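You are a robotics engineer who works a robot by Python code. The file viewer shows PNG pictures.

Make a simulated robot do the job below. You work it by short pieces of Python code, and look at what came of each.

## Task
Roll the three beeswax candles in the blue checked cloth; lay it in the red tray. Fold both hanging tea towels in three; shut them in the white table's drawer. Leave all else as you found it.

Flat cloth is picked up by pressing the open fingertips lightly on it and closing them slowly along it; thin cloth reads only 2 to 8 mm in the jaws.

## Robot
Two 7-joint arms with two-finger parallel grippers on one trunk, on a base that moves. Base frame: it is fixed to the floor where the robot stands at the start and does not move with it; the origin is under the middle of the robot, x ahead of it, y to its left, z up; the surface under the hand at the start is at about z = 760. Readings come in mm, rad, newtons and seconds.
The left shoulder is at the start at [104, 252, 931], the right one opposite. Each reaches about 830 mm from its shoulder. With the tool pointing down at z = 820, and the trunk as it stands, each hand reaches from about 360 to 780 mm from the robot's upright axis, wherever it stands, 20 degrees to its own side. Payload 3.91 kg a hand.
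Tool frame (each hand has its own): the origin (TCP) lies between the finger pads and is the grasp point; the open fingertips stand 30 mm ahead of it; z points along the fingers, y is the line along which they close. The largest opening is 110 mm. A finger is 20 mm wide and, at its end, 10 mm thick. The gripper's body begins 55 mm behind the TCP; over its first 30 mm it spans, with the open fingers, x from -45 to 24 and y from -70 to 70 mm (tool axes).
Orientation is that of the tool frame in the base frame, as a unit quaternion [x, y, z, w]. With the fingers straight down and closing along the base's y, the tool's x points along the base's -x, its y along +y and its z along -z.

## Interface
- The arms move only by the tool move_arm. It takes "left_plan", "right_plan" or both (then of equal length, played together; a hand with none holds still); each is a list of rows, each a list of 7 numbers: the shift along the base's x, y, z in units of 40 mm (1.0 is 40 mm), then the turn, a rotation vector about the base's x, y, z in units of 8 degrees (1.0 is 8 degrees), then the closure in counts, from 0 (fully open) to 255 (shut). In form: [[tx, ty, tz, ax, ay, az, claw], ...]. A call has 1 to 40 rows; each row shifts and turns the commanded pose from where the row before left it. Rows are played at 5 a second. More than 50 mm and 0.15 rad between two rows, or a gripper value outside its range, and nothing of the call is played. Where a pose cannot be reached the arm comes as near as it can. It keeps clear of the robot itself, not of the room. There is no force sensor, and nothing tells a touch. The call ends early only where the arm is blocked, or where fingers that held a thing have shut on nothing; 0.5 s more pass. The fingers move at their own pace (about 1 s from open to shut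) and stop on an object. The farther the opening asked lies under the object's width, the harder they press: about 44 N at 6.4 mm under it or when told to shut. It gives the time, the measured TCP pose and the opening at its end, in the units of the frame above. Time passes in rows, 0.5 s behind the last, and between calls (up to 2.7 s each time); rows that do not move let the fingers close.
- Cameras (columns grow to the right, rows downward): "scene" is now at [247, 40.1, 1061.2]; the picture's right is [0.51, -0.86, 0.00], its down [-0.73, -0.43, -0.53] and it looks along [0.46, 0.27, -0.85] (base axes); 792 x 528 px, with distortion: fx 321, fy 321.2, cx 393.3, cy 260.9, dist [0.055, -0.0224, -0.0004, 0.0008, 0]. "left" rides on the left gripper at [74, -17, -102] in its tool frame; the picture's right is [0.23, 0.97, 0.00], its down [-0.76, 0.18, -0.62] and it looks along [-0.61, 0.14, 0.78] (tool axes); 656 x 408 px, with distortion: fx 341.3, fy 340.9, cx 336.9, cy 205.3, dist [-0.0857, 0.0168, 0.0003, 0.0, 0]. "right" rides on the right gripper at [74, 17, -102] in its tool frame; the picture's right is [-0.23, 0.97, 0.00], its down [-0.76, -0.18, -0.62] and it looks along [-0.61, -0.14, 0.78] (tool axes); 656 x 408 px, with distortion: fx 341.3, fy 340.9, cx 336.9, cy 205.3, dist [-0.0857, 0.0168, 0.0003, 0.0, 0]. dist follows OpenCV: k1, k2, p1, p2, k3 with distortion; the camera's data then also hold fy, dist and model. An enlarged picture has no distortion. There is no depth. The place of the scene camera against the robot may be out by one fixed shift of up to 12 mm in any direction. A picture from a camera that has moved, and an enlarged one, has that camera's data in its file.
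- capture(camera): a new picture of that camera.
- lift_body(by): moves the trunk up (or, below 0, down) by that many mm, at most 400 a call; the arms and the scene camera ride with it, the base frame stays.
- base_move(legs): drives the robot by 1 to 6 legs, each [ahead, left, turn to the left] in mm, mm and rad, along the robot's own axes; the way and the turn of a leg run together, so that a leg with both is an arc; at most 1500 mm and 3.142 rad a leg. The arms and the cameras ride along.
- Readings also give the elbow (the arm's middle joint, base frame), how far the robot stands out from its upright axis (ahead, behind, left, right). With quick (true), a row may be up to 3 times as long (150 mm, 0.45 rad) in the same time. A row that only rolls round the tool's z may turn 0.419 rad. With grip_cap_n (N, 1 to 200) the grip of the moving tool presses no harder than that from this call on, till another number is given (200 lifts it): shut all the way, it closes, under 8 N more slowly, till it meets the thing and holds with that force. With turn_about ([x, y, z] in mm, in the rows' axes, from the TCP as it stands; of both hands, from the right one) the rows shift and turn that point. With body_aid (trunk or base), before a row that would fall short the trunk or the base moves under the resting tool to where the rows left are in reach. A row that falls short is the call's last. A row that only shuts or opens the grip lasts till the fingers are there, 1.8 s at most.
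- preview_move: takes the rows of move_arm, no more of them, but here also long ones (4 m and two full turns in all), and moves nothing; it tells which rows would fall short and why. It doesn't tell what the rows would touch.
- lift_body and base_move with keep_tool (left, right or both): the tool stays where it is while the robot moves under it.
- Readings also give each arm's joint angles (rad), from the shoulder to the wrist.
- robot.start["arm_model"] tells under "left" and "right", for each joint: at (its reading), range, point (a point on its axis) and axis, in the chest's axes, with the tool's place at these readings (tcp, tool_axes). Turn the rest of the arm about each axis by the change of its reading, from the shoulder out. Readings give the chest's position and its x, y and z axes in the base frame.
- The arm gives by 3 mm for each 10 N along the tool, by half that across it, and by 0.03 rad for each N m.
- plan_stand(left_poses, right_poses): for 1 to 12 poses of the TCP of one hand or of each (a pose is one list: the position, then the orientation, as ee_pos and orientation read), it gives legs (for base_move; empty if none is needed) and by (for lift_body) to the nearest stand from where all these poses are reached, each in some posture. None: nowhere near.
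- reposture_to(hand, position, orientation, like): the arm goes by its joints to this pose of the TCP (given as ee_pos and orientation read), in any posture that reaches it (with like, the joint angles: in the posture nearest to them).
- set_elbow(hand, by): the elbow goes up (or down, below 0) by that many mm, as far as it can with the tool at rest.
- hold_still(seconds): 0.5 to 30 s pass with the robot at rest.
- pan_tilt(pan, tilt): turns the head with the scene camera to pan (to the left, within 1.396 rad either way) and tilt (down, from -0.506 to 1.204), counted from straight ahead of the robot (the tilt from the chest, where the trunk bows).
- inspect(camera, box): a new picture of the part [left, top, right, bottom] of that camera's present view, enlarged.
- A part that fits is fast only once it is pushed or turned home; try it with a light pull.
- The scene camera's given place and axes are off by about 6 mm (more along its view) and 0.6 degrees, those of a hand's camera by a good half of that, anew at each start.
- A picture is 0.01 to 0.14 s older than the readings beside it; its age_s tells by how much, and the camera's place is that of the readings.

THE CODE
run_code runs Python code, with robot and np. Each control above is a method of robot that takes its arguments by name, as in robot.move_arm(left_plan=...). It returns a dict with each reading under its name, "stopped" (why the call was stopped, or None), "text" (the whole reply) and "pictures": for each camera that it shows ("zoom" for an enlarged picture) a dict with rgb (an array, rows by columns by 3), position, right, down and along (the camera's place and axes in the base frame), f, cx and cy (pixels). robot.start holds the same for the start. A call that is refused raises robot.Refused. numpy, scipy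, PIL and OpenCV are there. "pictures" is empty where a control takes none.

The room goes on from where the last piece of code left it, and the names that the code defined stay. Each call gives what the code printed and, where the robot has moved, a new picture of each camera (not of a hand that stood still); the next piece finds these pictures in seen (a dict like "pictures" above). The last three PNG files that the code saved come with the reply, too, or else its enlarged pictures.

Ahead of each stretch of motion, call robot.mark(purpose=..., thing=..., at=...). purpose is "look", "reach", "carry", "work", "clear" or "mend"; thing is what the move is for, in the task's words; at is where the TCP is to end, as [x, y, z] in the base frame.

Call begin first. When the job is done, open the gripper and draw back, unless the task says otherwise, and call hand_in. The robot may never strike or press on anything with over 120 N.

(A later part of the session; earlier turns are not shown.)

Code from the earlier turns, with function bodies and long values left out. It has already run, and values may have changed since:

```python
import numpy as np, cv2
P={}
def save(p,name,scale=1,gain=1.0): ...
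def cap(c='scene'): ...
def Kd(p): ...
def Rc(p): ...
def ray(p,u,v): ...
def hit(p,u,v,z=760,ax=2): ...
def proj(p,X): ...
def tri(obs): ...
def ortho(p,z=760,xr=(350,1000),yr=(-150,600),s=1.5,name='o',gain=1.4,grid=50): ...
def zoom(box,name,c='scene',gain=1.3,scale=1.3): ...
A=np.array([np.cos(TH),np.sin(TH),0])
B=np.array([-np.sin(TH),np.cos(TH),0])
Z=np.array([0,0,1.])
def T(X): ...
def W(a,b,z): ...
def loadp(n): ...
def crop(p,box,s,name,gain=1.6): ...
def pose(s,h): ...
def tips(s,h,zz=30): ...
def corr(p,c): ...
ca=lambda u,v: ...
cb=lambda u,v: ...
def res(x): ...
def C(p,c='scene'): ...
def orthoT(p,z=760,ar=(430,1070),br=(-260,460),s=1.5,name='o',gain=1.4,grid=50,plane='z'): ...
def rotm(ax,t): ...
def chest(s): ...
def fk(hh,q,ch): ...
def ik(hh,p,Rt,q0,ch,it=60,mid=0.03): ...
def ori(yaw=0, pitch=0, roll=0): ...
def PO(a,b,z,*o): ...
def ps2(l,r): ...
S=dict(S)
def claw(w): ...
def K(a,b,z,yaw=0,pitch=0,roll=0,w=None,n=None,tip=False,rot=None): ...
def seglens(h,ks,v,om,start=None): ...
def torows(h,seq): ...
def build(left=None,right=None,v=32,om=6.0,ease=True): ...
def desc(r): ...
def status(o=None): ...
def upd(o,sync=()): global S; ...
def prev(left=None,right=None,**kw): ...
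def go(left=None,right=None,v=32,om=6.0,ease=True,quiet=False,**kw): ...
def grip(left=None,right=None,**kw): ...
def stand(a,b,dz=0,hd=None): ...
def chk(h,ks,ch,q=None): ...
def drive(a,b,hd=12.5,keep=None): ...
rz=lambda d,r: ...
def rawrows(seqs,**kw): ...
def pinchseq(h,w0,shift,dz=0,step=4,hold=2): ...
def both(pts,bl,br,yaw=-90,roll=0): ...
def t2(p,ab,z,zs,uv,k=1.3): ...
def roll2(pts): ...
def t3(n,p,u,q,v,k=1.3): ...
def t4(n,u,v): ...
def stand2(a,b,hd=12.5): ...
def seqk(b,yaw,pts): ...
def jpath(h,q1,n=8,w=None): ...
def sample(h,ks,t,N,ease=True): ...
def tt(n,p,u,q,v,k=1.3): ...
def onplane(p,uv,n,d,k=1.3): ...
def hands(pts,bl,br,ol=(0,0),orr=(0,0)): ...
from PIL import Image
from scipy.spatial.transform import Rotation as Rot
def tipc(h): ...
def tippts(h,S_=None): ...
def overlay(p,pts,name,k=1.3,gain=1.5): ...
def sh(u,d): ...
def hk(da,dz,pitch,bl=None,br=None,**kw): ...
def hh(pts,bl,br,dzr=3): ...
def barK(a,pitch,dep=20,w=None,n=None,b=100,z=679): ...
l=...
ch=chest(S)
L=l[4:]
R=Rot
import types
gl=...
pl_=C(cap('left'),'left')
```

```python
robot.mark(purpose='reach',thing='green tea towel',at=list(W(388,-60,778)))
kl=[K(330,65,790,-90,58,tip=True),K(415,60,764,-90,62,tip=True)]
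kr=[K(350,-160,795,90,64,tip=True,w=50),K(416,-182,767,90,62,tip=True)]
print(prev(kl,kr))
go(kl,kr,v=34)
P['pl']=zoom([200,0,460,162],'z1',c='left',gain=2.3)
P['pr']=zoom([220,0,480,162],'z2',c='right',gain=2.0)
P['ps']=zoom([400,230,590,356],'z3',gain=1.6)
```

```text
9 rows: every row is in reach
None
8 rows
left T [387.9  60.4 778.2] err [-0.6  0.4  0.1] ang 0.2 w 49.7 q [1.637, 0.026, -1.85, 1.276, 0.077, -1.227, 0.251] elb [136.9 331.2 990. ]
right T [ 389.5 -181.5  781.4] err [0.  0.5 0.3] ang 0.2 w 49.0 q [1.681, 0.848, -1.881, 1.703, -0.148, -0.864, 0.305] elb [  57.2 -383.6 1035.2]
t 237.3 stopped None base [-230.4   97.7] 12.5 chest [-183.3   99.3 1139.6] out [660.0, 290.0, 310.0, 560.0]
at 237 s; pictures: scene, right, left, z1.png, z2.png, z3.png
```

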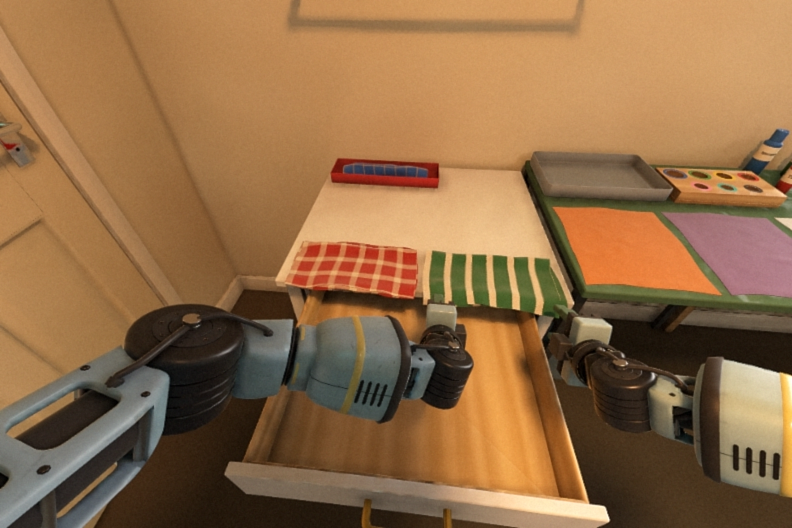

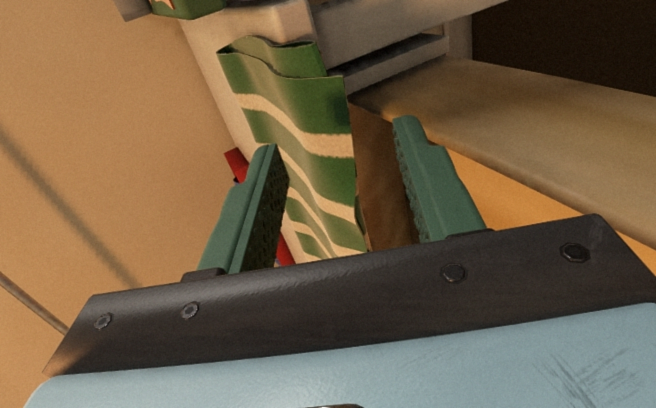

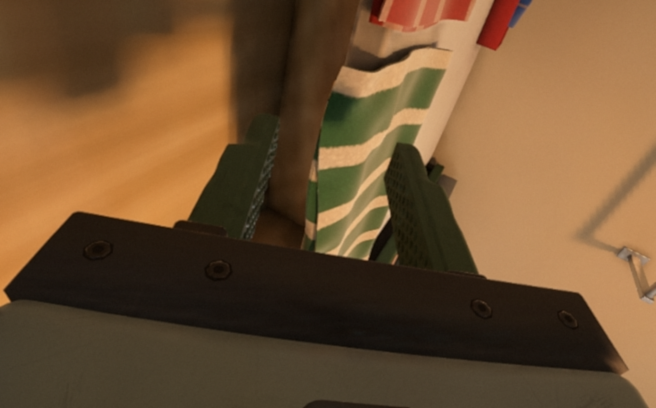

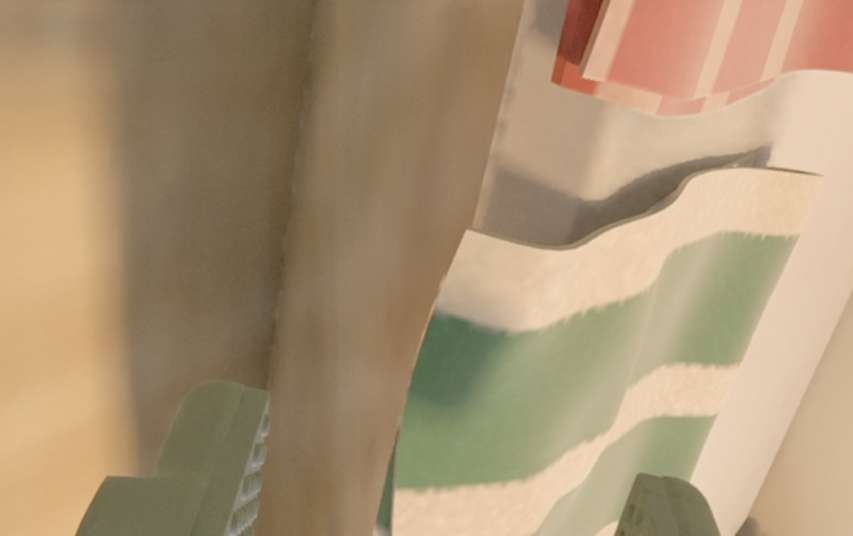

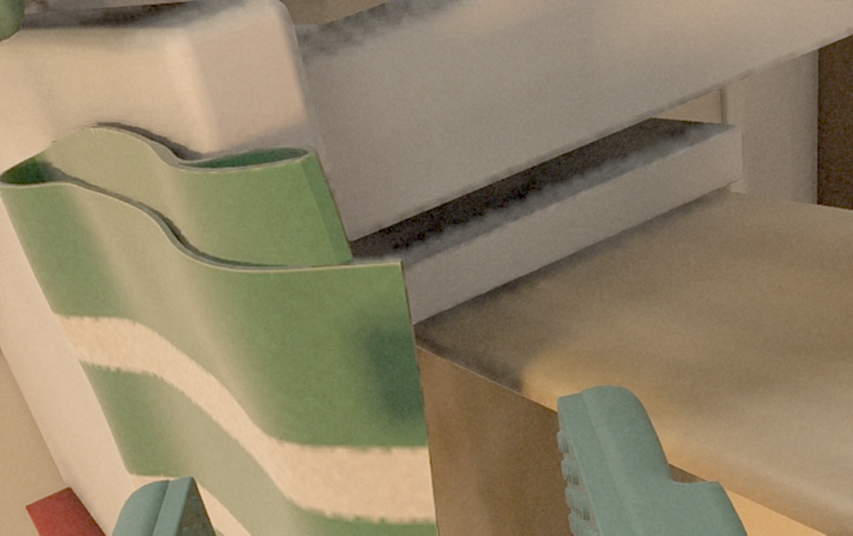

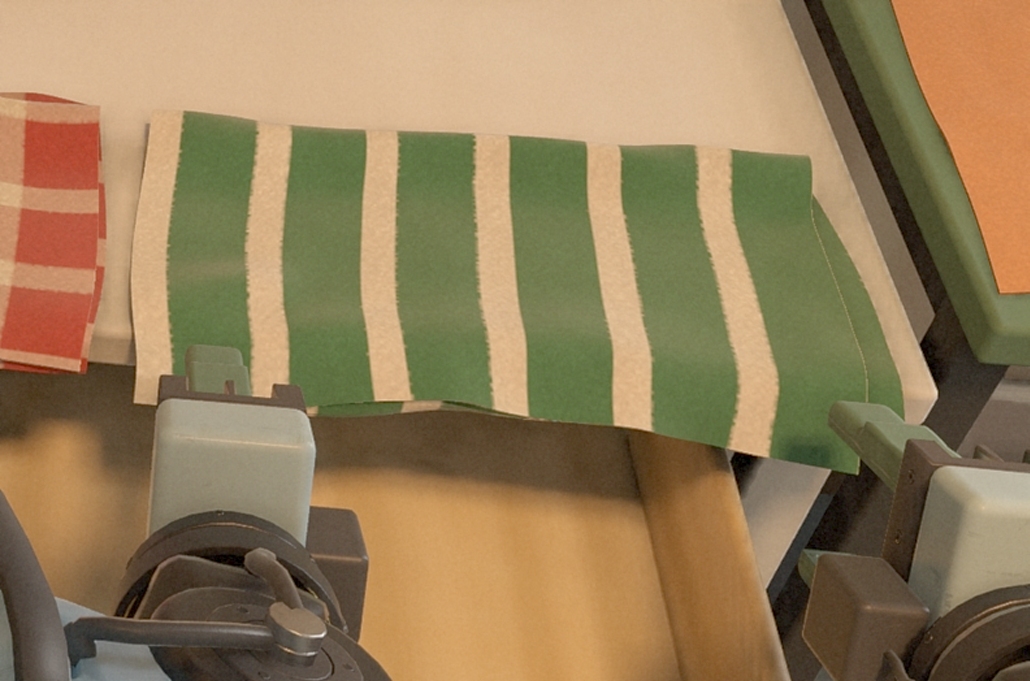

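```python
tt('L top corner',P['pl'],(468,230),P['hl3'],(365,295))
tt('L top s1',P['pl'],(435,310),P['hl3'],(300,347))
tt('L top corner scene',P['pl'],(468,230),P['ps'],(134,403))
for b_ in (92,86):
    print('L crease (from below)',b_,T(onplane(P['hl3'],(305,280),B,b_)).round(),'prof',[T(onplane(P['pl'],uv,B,b_)).round() for uv in ((468,230),(560,247),(620,222),(690,177))])
for a_ in (469,):
    print('L table edge',[T(onplane(P['pl'],uv,A,a_)).round() for uv in ((598,140),(500,130))], [T(onplane(P['hl3'],uv,A,a_)).round() for uv in ((430,190),(320,150),(270,160))])
tt('R top corner',P['pr'],(402,264),P['hr1'],(195,203))
tt('R crease',P['pr'],(312,150),P['hr1'],(112,80))
tt('R top corner scene',P['pr'],(402,264),P['ps'],(858,473))
tt('R top s1 scene',P['pr'],(428,448),P['ps'],(772,458))
for b_ in (-212,):
    print('R prof',[T(onplane(P['pr'],uv,B,b_)).round() for uv in ((312,150),(250,160),(185,163),(150,140),(95,127))])
print('R table edge',[T(onplane(P['pr'],uv,A,469)).round() for uv in ((200,100),(310,110))], [T(onplane(P['pr'],uv,B,-231)).round() for uv in ((178,30),(280,5))])
print('wall top',[T(onplane(P['pr'],uv,B,-158)).round() for uv in ((520,390),(700,478))])
```

```text
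L top corner [440.4  88.8 744.8] [1.0, 1.0]
L top s1 [442.4  74.6 741.4] [0.0, 0.0]
L top corner scene [434.8  89.3 746.8] [5.3, 1.8]
L crease (from below) 92 [433.  92. 734.] prof [array([429.,  92., 750.]), array([437.,  92., 760.]), array([462.,  92., 761.]), array([511.,  92., 757.])]
L crease (from below) 86 [443.  86. 737.] prof [array([449.,  86., 741.]), array([458.,  86., 753.]), array([486.,  86., 753.]), array([543.,  86., 749.])]
L table edge [array([469., 100., 751.]), array([469.,  97., 734.])] [array([469.,  96., 753.]), array([469.,  96., 734.]), array([469.,  91., 727.])]
R top corner [ 443.8 -203.5  743.8] [0.6, 0.7]
R crease [ 454.9 -220.4  749.1] [1.4, 1.5]
R top corner scene [ 438.  -201.3  741.1] [29.6, 11.4]
R top s1 scene [ 442.6 -168.8  741.4] [26.7, 11.6]
R prof [array([ 496., -212.,  733.]), array([ 506., -212.,  742.]), array([ 525., -212.,  749.]), array([ 564., -212.,  745.]), array([ 611., -212.,  746.])]
R table edge [array([ 469., -230.,  759.]), array([ 469., -223.,  742.])] [array([ 564., -231.,  730.]), array([ 546., -231.,  712.])]
wall top [array([ 477., -158.,  708.]), array([ 420., -158.,  709.])]
at 237 s; pictures: none, as the robot has not moved
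```

```python
def LK(h,b,a_t,z_t,pitch,w,n=None,weff=None):
    we=w if weff is None else weff
    c_,s_=np.cos(np.radians(pitch)),np.sin(np.radians(pitch))
    return K(a_t+we/2*c_,b,z_t+we/2*s_,-90 if h=='left' else 90,pitch,tip=True,w=w,n=n)
def LK2(seq,bl,br,dr_=(1,2)):
    return ([LK('left',bl,*s) for s in seq],[LK('right',br,s[0]+dr_[0],s[1]+dr_[1],*s[2:]) for s in seq])
kl,kr=LK2([(428,726,65,66),(462,724,65,66)],58,-182)
print(prev(kl,kr))
go(kl,kr,v=14)
P['pl2']=zoom([200,20,460,182],'z1',c='left',gain=2.3)
P['pr2']=zoom([220,20,480,182],'z2',c='right',gain=2.0)
```

```text
3 rows: every row is in reach
None
5 rows
left T [448.1  57.9 766.3] err [-0.6 -0.1 -0.3] ang 0.2 w 64.4 q [1.606, -0.091, -1.838, 0.911, 0.023, -0.998, 0.251] elb [128.3 292.1 982. ]
right T [ 449.2 -180.9  768.5] err [-0.6  1.1 -0.1] ang 0.2 w 67.0 q [1.656, 0.712, -1.854, 1.419, -0.211, -0.731, 0.374] elb [  82.8 -348.  1019. ]
t 238.8 stopped None base [-230.4   97.7] 12.5 chest [-183.3   99.2 1139.4] out [720.0, 290.0, 310.0, 520.0]
at 239 s; pictures: scene, right, left, z1.png, z2.png
```

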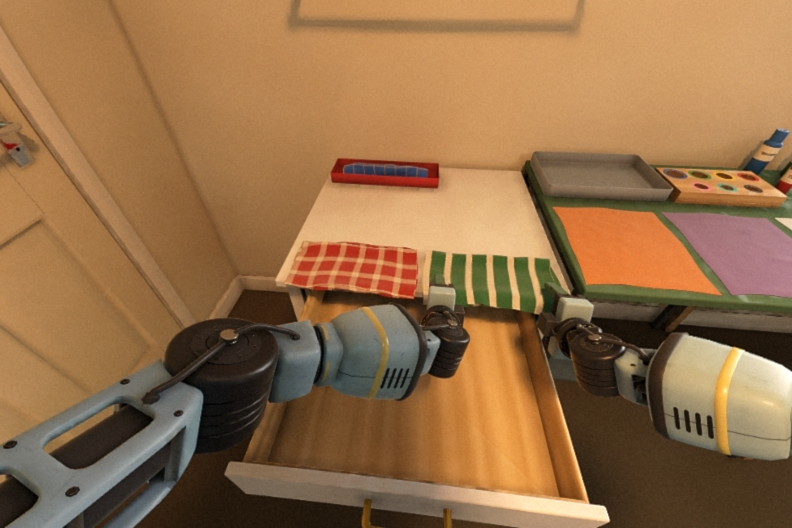

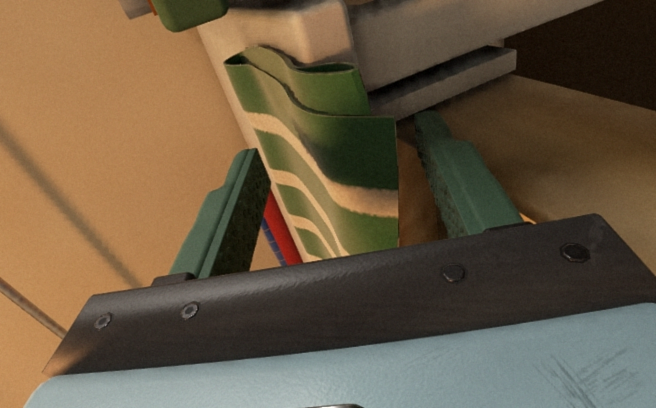

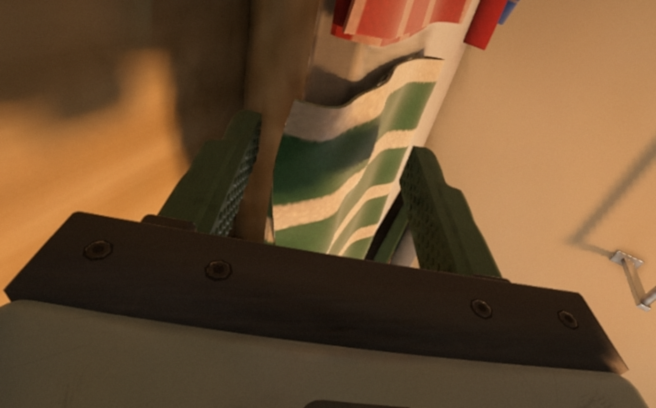

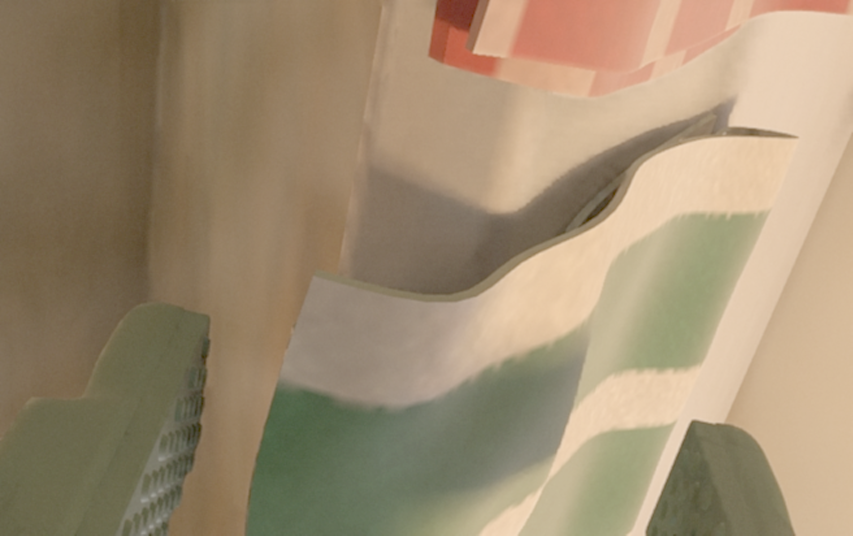

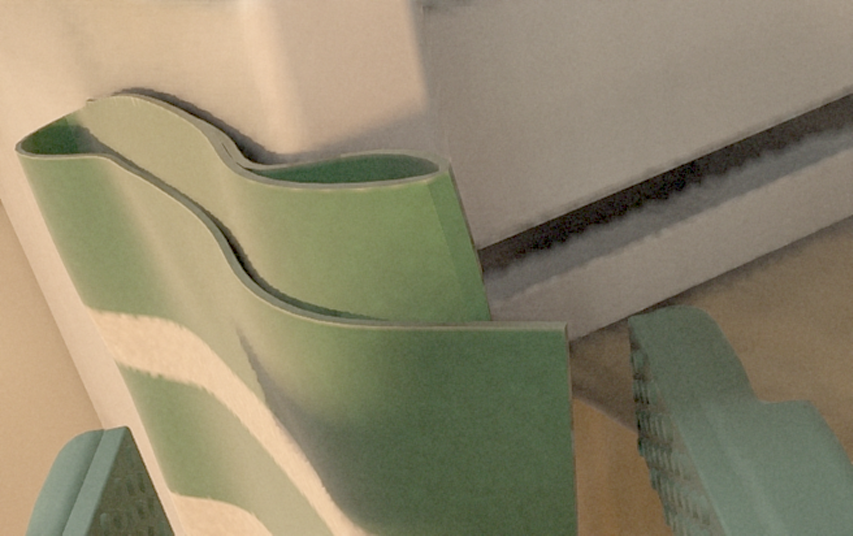

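```python
kl,kr=LK2([(463,757,65,38,5)],58,-182,dr_=(2.5,2))
go(kl,kr,grip_cap_n=35)
P['pl3']=zoom([200,20,460,182],'z1',c='left',gain=2.3)
P['pr3']=zoom([220,20,480,182],'z2',c='right',gain=2.0)
```

```text
5 rows
left T [443.3  58.5 786.2] err [-0.6  0.5 -0.7] ang 0.2 w 37.8 q [1.651, -0.054, -1.845, 1.018, 0.063, -1.058, 0.241] elb [136.2 304.8 995. ]
right T [ 446.  -181.8  789.1] err [-0.3  0.2  0.2] ang 0.2 w 38.2 q [1.693, 0.749, -1.852, 1.489, -0.164, -0.754, 0.326] elb [  79.6 -357.7 1031. ]
t 240.3 stopped None base [-230.4   97.7] 12.5 chest [-183.3   99.1 1139.7] out [720.0, 290.0, 310.0, 530.0]
at 240 s; pictures: scene, right, left, z1.png, z2.png
```

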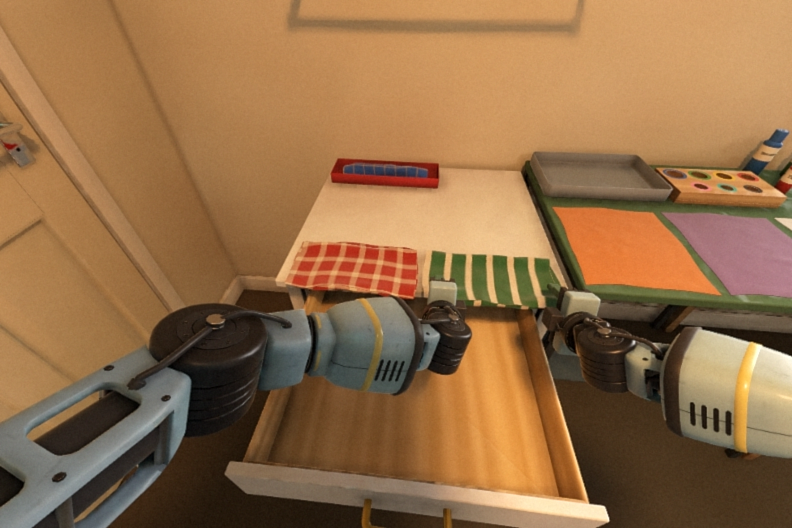

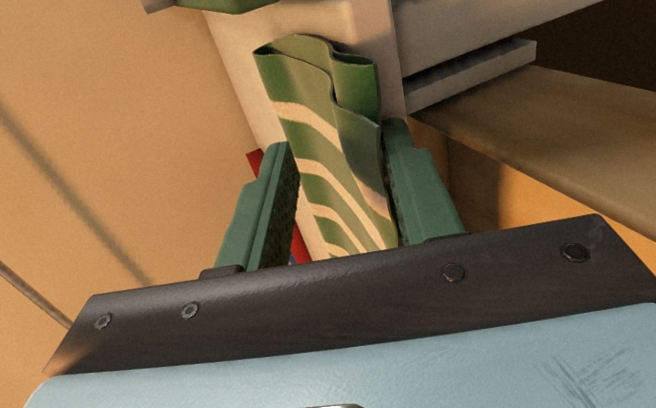

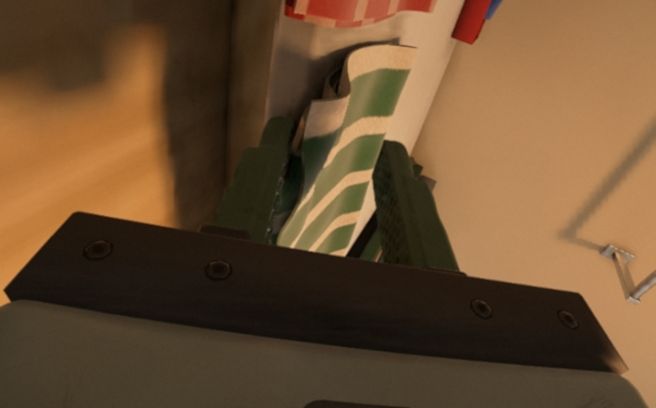

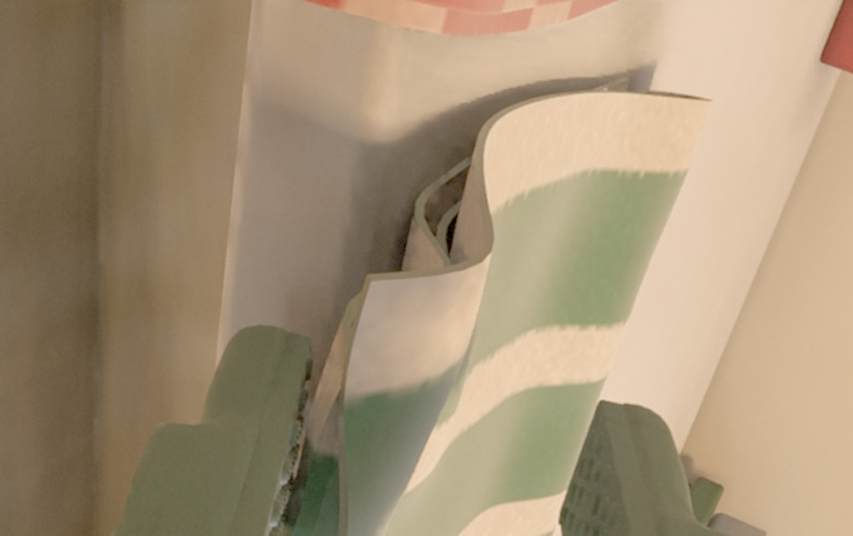

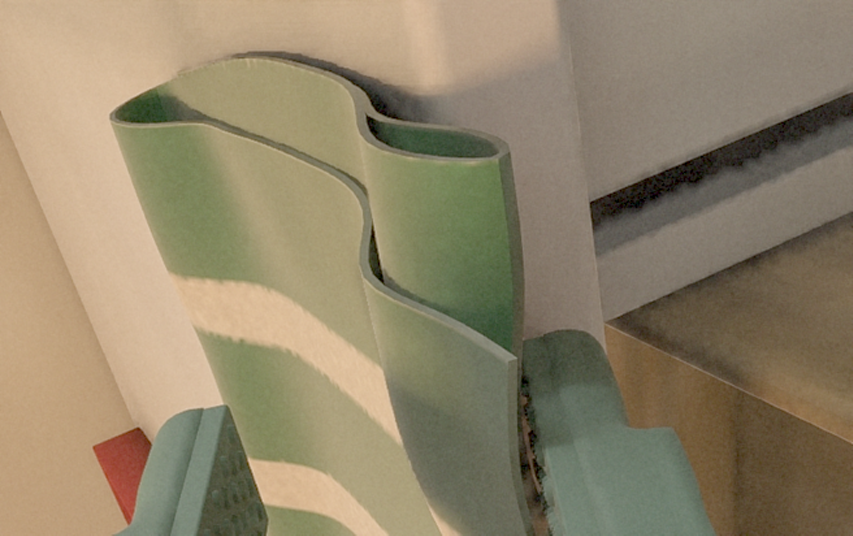

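```python
kl=[LK('left',58,465,760,65,0,n=6,weff=4)]; kr=[LK('right',-182,467,762,65,0,n=6,weff=4)]
go(kl,kr,grip_cap_n=40)
P['pl3']=zoom([220,20,440,157],'z1',c='left',gain=2.3)
P['pr3']=zoom([220,20,440,157],'z2',c='right',gain=2.0)
```

```text
6 rows
left T [438.   57.8 775.5] err [-0.7 -0.2  1. ] ang 0.1 w 3.2 q [1.63, -0.059, -1.85, 1.007, 0.035, -1.058, 0.262] elb [132.5 302.5 988.1]
right T [ 441.1 -181.4  777.2] err [0.4 0.6 0.7] ang 0.4 w 3.2 q [1.681, 0.74, -1.874, 1.478, -0.204, -0.763, 0.374] elb [  78.8 -355.5 1025.8]
t 241.9 stopped None base [-230.3   97.7] 12.5 chest [-183.5   99.3 1139.4] out [700.0, 290.0, 310.0, 530.0]
at 242 s; pictures: scene, right, left, z1.png, z2.png
```

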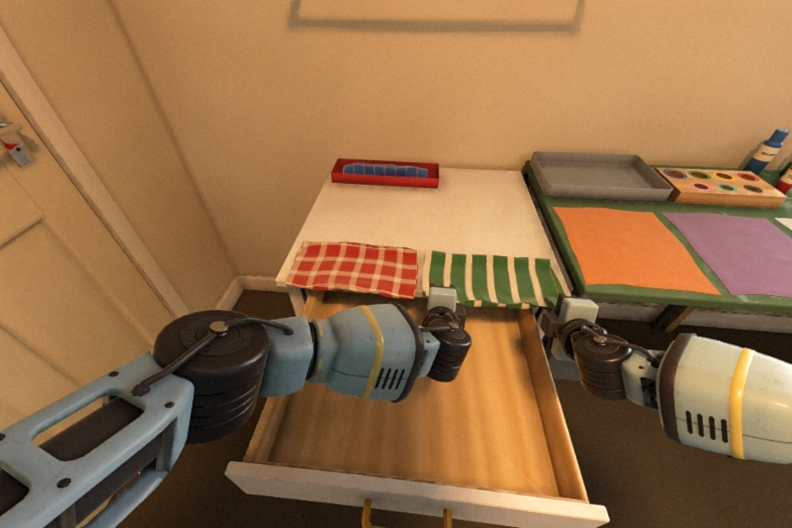

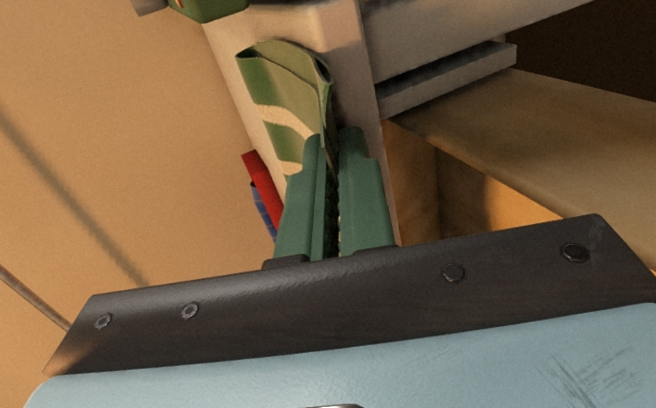

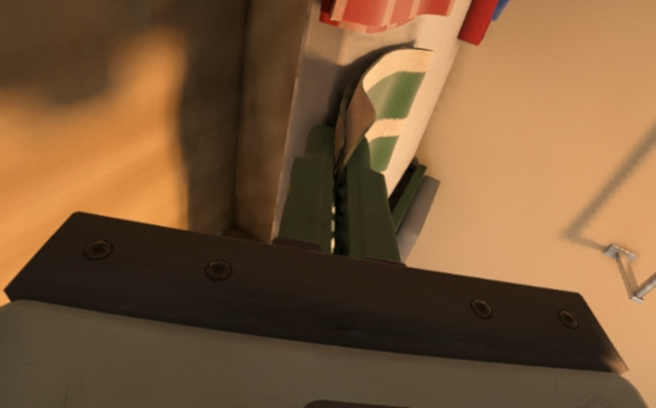

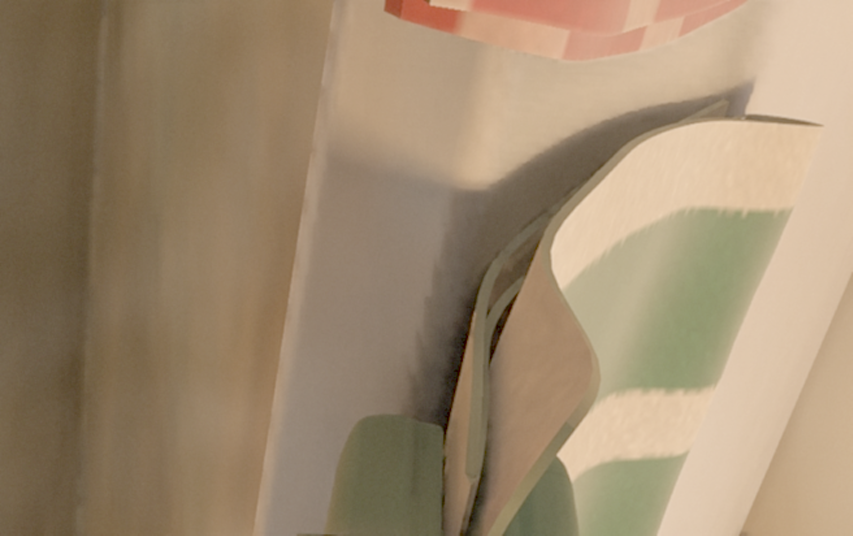

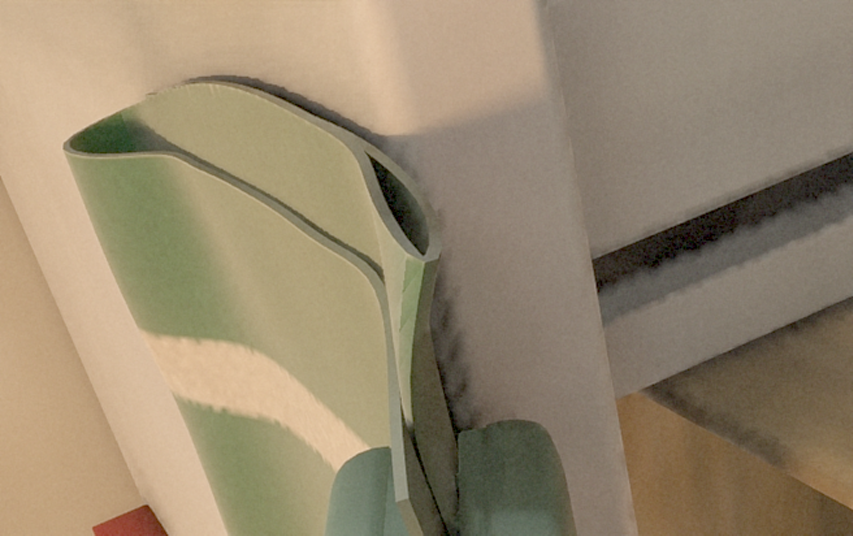

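```python
def hb(pts,bl,br,off=(1.5,2)):
    Ls=[];Rs=[]
    for p_ in pts:
        kw=p_[4] if len(p_)>4 else {}
        Ls.append(K(p_[0],bl+p_[3],p_[1],-90,p_[2],tip=True,**kw)); Rs.append(K(p_[0]+off[0],br+p_[3],p_[1]+off[1],90,p_[2],tip=True,**kw))
    return Ls,Rs
robot.mark(purpose='carry',thing='green tea towel',at=list(W(170,100,687)))
kl,kr=hb([(474,830,54,0),(468,905,42,0),(405,915,32,25),(335,860,26,135),(312,805,25,162)],58,-182)
dl_,dr2=hb([(296,772,24,162),(255,742,22,162),(215,705,16,162),(185,675,7,162),(170,657,0,162)],58,-182)
ch=chest(S); chk('left',kl+dl_,ch); chk('right',kr+dr2,ch)
print(prev(kl+dl_,kr+dr2))
```

```text
left [449.7  58.  847.6] e 0.0 0.00 [ 1.77 -0.   -1.7   1.13  0.39 -1.11 -0.04] elb [ 153.   320.7 1035.4]
left [447.9  58.  927.3] e 0.0 0.00 [ 1.91  0.   -1.56  1.14  0.75 -1.25 -0.31] elb [ 164.   323.3 1085.7]
left [389.1  83.  940.4] e 0.0 0.00 [ 1.93  0.13 -1.49  1.4   0.91 -1.44 -0.29] elb [ 165.8  366.1 1093. ]
left [321.8 193.  887. ] e 0.0 0.00 [ 1.83  0.49 -1.52  1.82  0.93 -1.46 -0.22] elb [ 134.1  483.3 1065.7]
left [299.3 220.  832.2] e 0.0 0.00 [ 1.74  0.58 -1.58  1.88  0.84 -1.38 -0.19] elb [ 115.   508.3 1040.4]
left [283.8 220.  799.4] e 0.0 0.00 [ 1.68  0.58 -1.61  1.89  0.78 -1.36 -0.16] elb [ 108.9  508.4 1023.3]
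left [243.8 220.  769.8] e 0.0 0.00 [ 1.61  0.6  -1.65  1.96  0.73 -1.37 -0.09] elb [  97.9  513.6 1005. ]
left [206.7 220.  733.8] e 0.0 0.00 [ 1.54  0.59 -1.67  1.96  0.75 -1.36 -0.08] elb [ 88.3 513.3 986.1]
left [181.3 220.  704.8] e 0.0 0.00 [ 1.5   0.58 -1.67  1.9   0.87 -1.34 -0.14] elb [ 83.8 508.6 973.7]
left [170. 220. 687.] e 0.0 0.00 [ 1.47  0.56 -1.66  1.82  0.99 -1.33 -0.21] elb [ 82.8 502.4 966.1]
right [ 451.2 -182.   849.6] e 0.0 0.00 [ 1.95  0.78 -1.95  1.58  0.38 -0.73 -0.02] elb [  89.2 -366.3 1095.2]
right [ 449.4 -182.   929.3] e 0.1 0.00 [ 2.21  0.77 -1.99  1.59  1.   -0.82 -0.43] elb [  90.7 -365.3 1160.1]
right [ 390.6 -157.   942.4] e 0.0 0.00 [ 2.25  0.81 -1.93  1.75  1.17 -1.03 -0.47] elb [  81.4 -374.3 1171. ]
right [323.3 -47.  889. ] e 0.0 0.00 [ 2.14  0.61 -1.9   1.89  1.09 -1.18 -0.14] elb [ 123.8 -319.3 1147.2]
right [300.8 -20.  834.2] e 0.0 0.00 [ 2.01  0.54 -1.91  1.88  0.97 -1.19 -0.03] elb [ 134.9 -297.9 1109.8]
right [285.3 -20.  801.4] e 0.0 0.00 [ 1.93  0.54 -1.91  1.88  0.89 -1.19 -0.01] elb [ 132.  -298.3 1084.8]
right [245.3 -20.  771.8] e 0.0 0.00 [ 1.85  0.55 -1.92  1.96  0.82 -1.23  0.06] elb [ 124.7 -303.2 1060.4]
right [208.2 -20.  735.8] e 0.0 0.00 [ 1.76  0.55 -1.92  1.96  0.83 -1.23  0.06] elb [ 117.2 -303.4 1034.6]
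right [182.8 -20.  706.8] e 0.0 0.00 [ 1.69  0.54 -1.9   1.9   0.96 -1.21 -0.03] elb [ 112.1 -300.  1016.4]
right [171.5 -20.  689. ] e 0.0 0.00 [ 1.65  0.53 -1.87  1.82  1.08 -1.2  -0.13] elb [ 109.1 -295.3 1003.9]
21 rows: every row is in reach
None
at 242 s; pictures: scene
```

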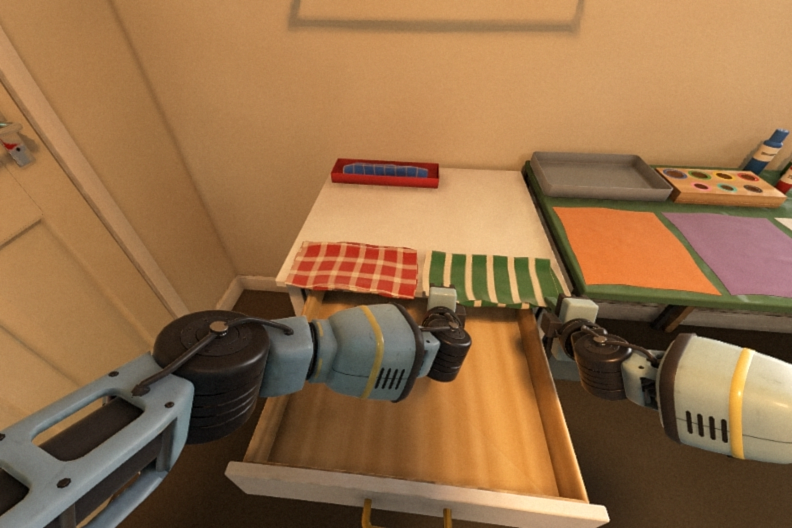

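```python
go(kl,kr,v=24,om=6)
P['c1']=zoom([300,280,570,460],'z3',gain=1.8)
```

```text
18 rows
left T [299.8 220.2 832.6] err [0.5 0.2 0.4] ang 0.5 w 3.2 q [1.759, 0.581, -1.607, 1.885, 0.843, -1.363, -0.18] elb [ 115.8  509.1 1046.1]
right T [301.4 -20.2 834.7] err [ 0.5 -0.2  0.5] ang 0.3 w 2.9 q [2.159, 0.475, -2.1, 1.88, 1.021, -1.059, 0.063] elb [ 142.3 -281.6 1151. ]
t 246.5 stopped None base [-230.4   97.7] 12.5 chest [-183.4   99.2 1140.2] out [560.0, 290.0, 470.0, 450.0]
at 247 s; pictures: scene, right, left, z3.png
```

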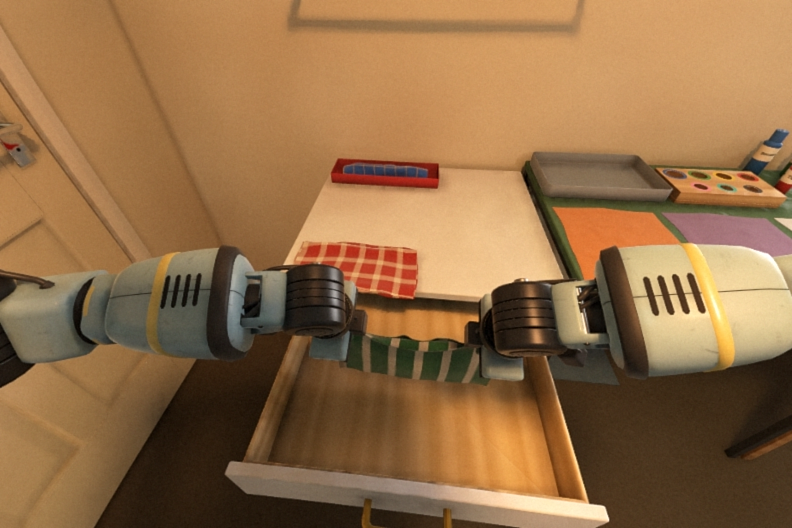

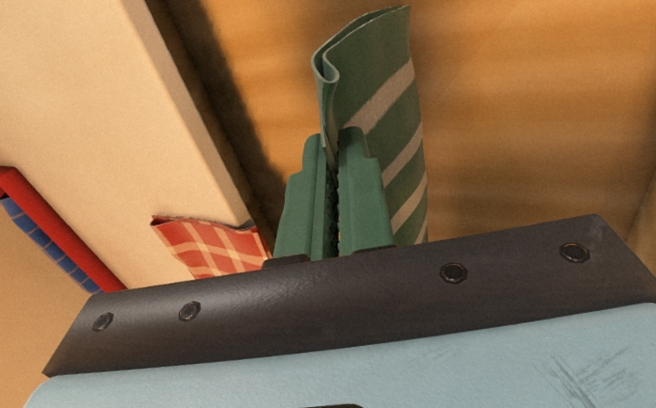

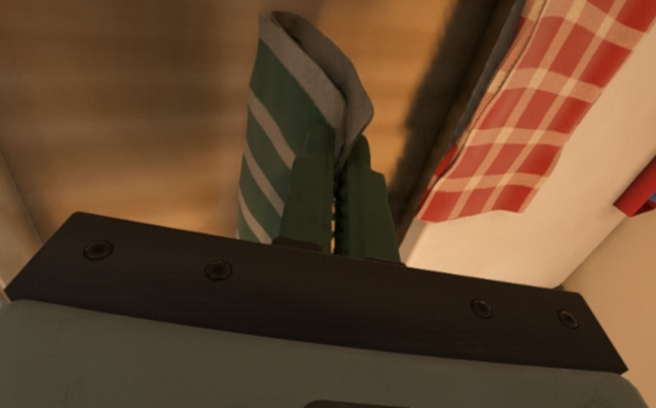

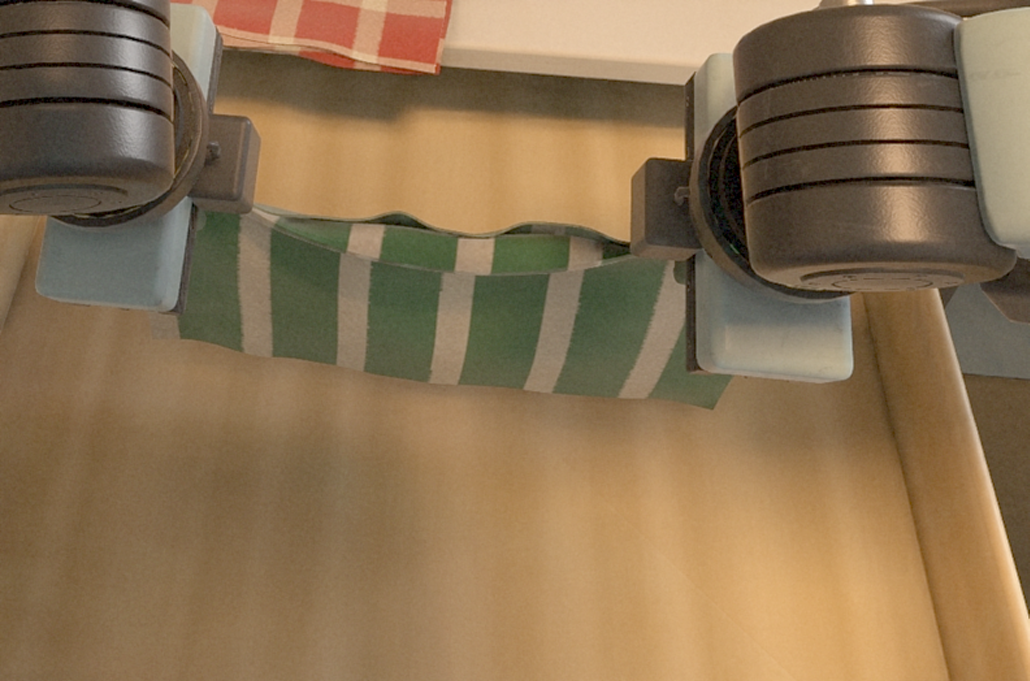

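```python
P['cl']=zoom([200,0,420,137],'z1',c='left',gain=2.4)
P['cr']=zoom([260,0,480,137],'z2',c='right',gain=2.0)
P['c1']=zoom([300,280,570,460],'z3',gain=1.8)
```

```text
at 248 s; pictures: z1.png, z2.png, z3.png
```

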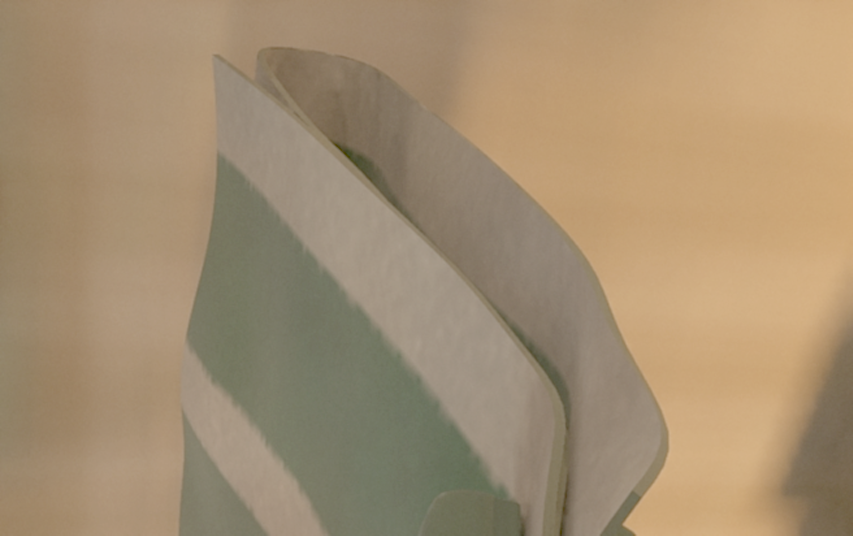

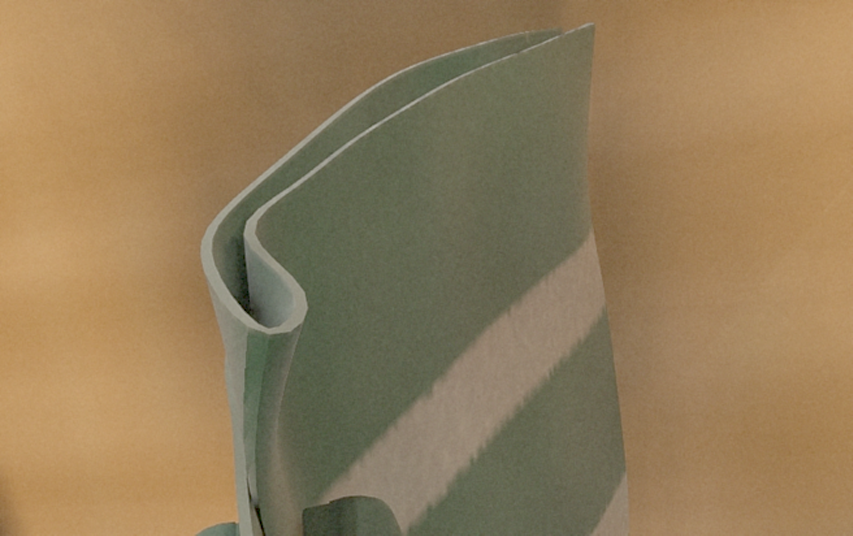

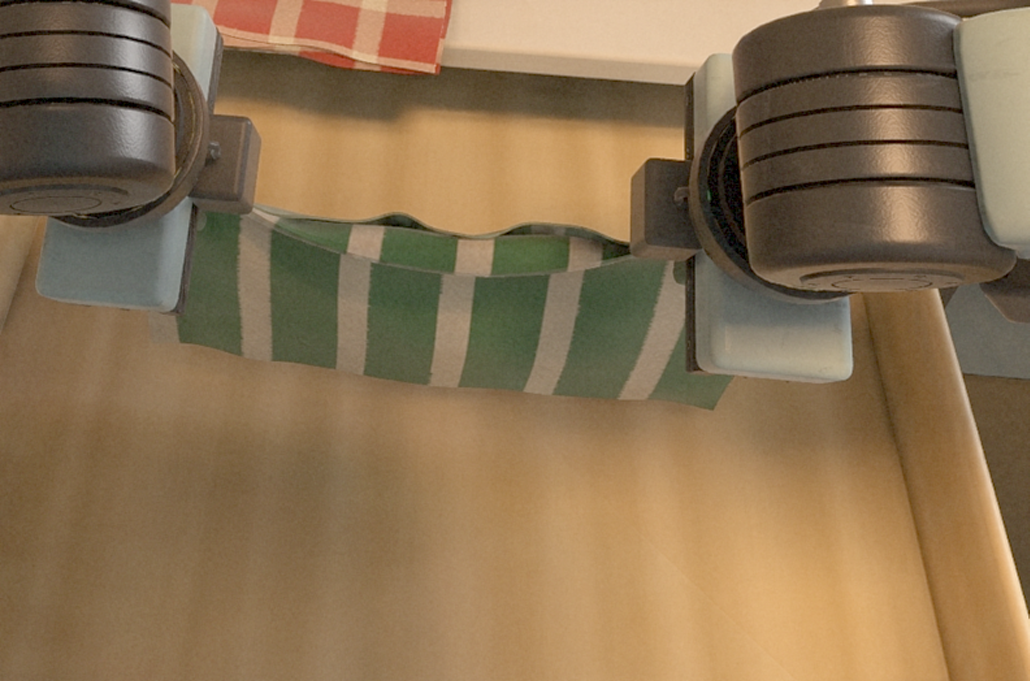

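```python
tt('L',P['cl'],(215,55),P['c1'],(150,340))
tt('R',P['cr'],(594,23),P['c1'],(712,409))
for z_ in (665,675,685):
    print(z_,T(onplane(P['cl'],(215,55),Z,z_)).round(),T(onplane(P['cr'],(594,23),Z,z_)).round(),[T(onplane(P['c1'],uv,Z,z_)).round() for uv in ((150,340),(440,386),(712,409))])
```

```text
L [299.4 250.7 690. ] [8.6, 2.4]
R [313.7 -49.4 649.3] [19.1, 6.4]
665 [307. 245. 665.] [313. -50. 665.] [array([311., 257., 665.]), array([300.,  97., 665.]), array([302., -47., 665.])]
675 [305. 247. 675.] [310. -52. 675.] [array([306., 255., 675.]), array([295.,  97., 675.]), array([297., -45., 675.])]
685 [302. 249. 685.] [308. -54. 685.] [array([300., 253., 685.]), array([290.,  97., 685.]), array([292., -42., 685.])]
at 248 s; pictures: none, as the robot has not moved
```

```python
kl,kr=hb([(306,768,24,162),(266,739,22,162),(224,703,16,162),(193,674,7,162),(177,657,0,162)],58,-182)
go(kl,kr,v=17,om=6)
P['cl']=zoom([150,0,510,225],'z1',c='left',gain=2.4)
P['cr']=zoom([150,0,510,225],'z2',c='right',gain=2.0)
P['c1']=zoom([290,320,570,507],'z3',gain=1.8)
```

```text
12 rows
left T [176.8 220.5 687.7] err [-0.2  0.5  0.7] ang 0.4 w 3.2 q [1.531, 0.55, -1.721, 1.798, 1.03, -1.283, -0.211] elb [ 91.4 500.2 978.9]
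right T [179.  -19.7 689.7] err [0.5 0.3 0.7] ang 0.2 w 2.9 q [1.892, 0.415, -2.187, 1.794, 1.227, -0.955, -0.035] elb [ 143.3 -264.4 1065. ]
t 250.5 stopped None base [-230.3   97.7] 12.5 chest [-183.2   99.1 1139.7] out [470.0, 290.0, 460.0, 440.0]
at 250 s; pictures: scene, right, left, z1.png, z2.png, z3.png
```

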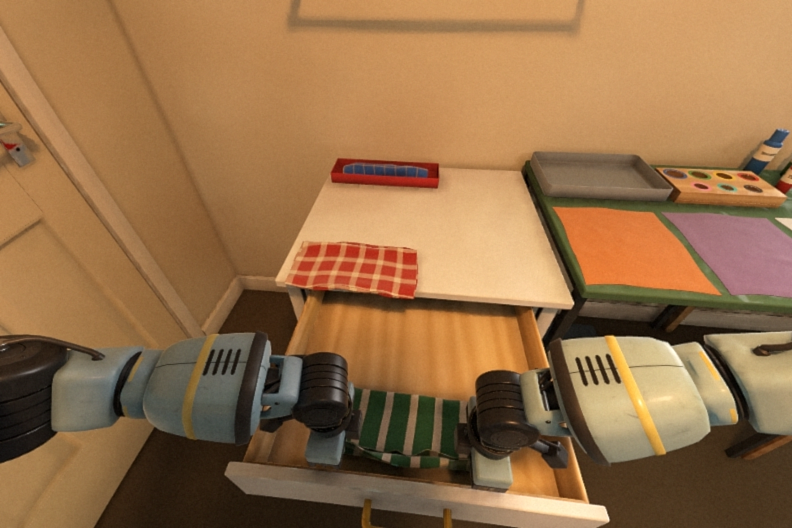

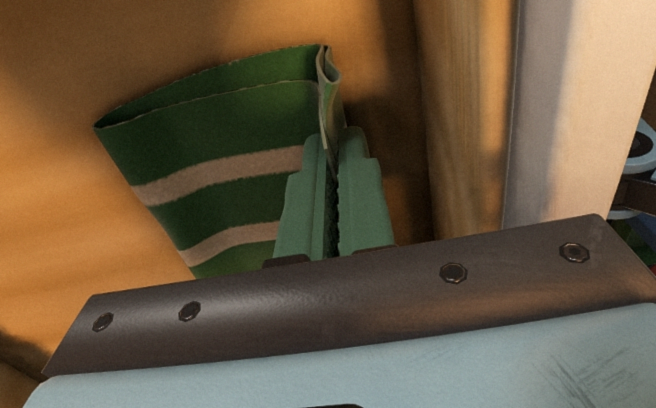

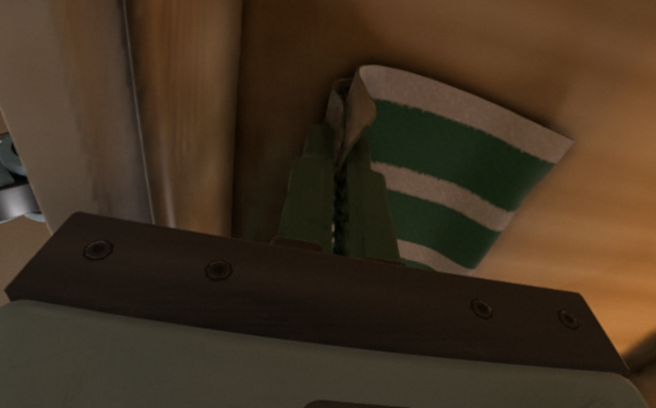

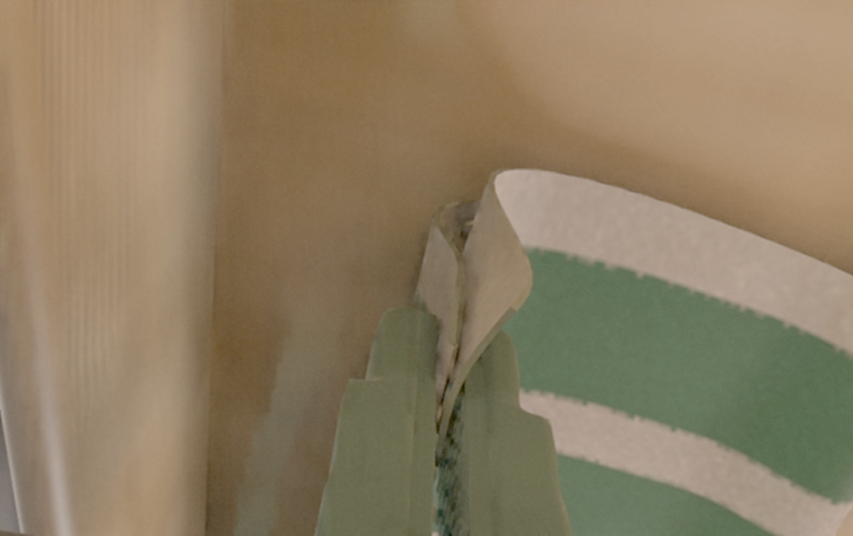

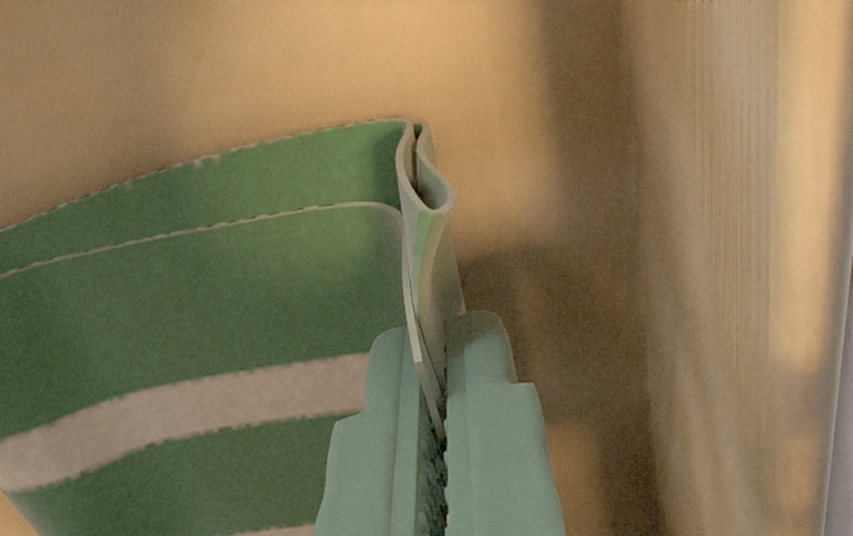

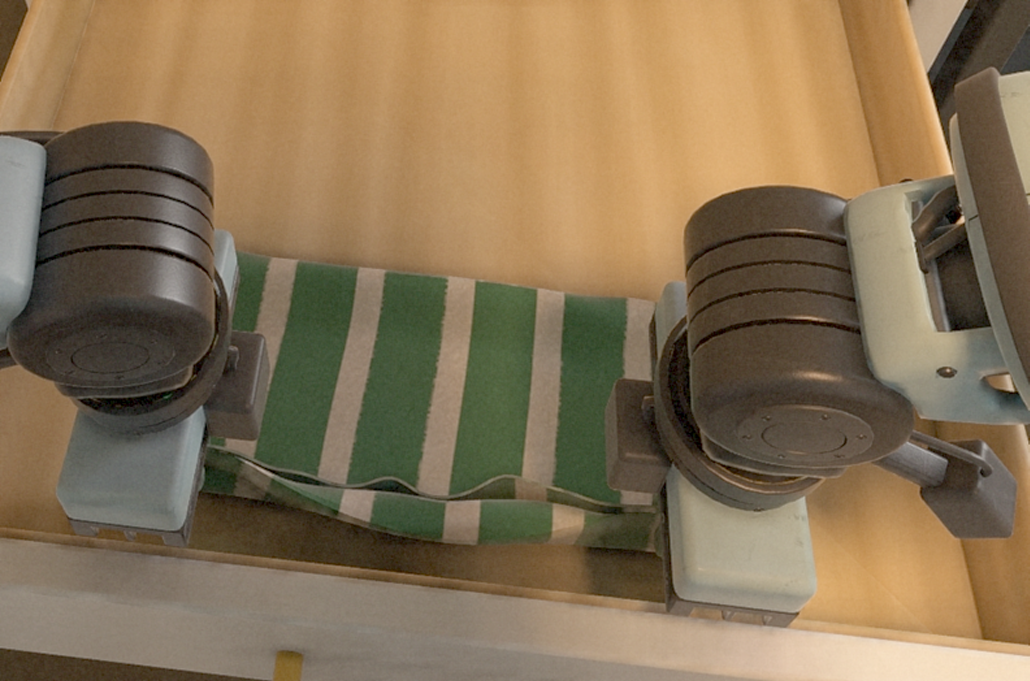

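```python
print([T(onplane(P['c1'],uv,Z,643)).round() for uv in ((240,254),(450,278),(650,300))])
robot.mark(purpose='clear',thing='green tea towel',at=list(W(166,100,745)))
kl,kr=hb([(171,657,0,162,dict(n=2)),(165,658,0,162,dict(w=24,n=3)),(164,690,0,162,dict(n=4)),(172,715,2,162,dict(n=2))],58,-182)
go(kl,kr)
P['cl']=zoom([150,0,510,225],'z1',c='left',gain=2.4)
P['cr']=zoom([150,0,510,225],'z2',c='right',gain=2.0)
P['c1']=zoom([290,320,570,507],'z3',gain=1.8)
```

```text
[array([284., 219., 643.]), array([282., 101., 643.]), array([280.,  -9., 643.])]
11 rows
left T [171.1 220.  744.7] err [ 0.1 -0.  -0.3] ang 0.2 w 23.8 q [1.597, 0.599, -1.67, 1.965, 1.051, -1.391, -0.14] elb [  95.4  514.4 1001. ]
right T [172.3 -19.9 747.1] err [-0.2  0.1  0.1] ang 0.0 w 24.5 q [1.995, 0.475, -2.142, 1.965, 1.229, -1.049, 0.037] elb [ 141.4 -282.3 1097.9]
t 253.6 stopped None base [-230.4   97.7] 12.5 chest [-183.3   99.2 1139.6] out [460.0, 290.0, 480.0, 450.0]
at 254 s; pictures: scene, right, left, z1.png, z2.png, z3.png
```

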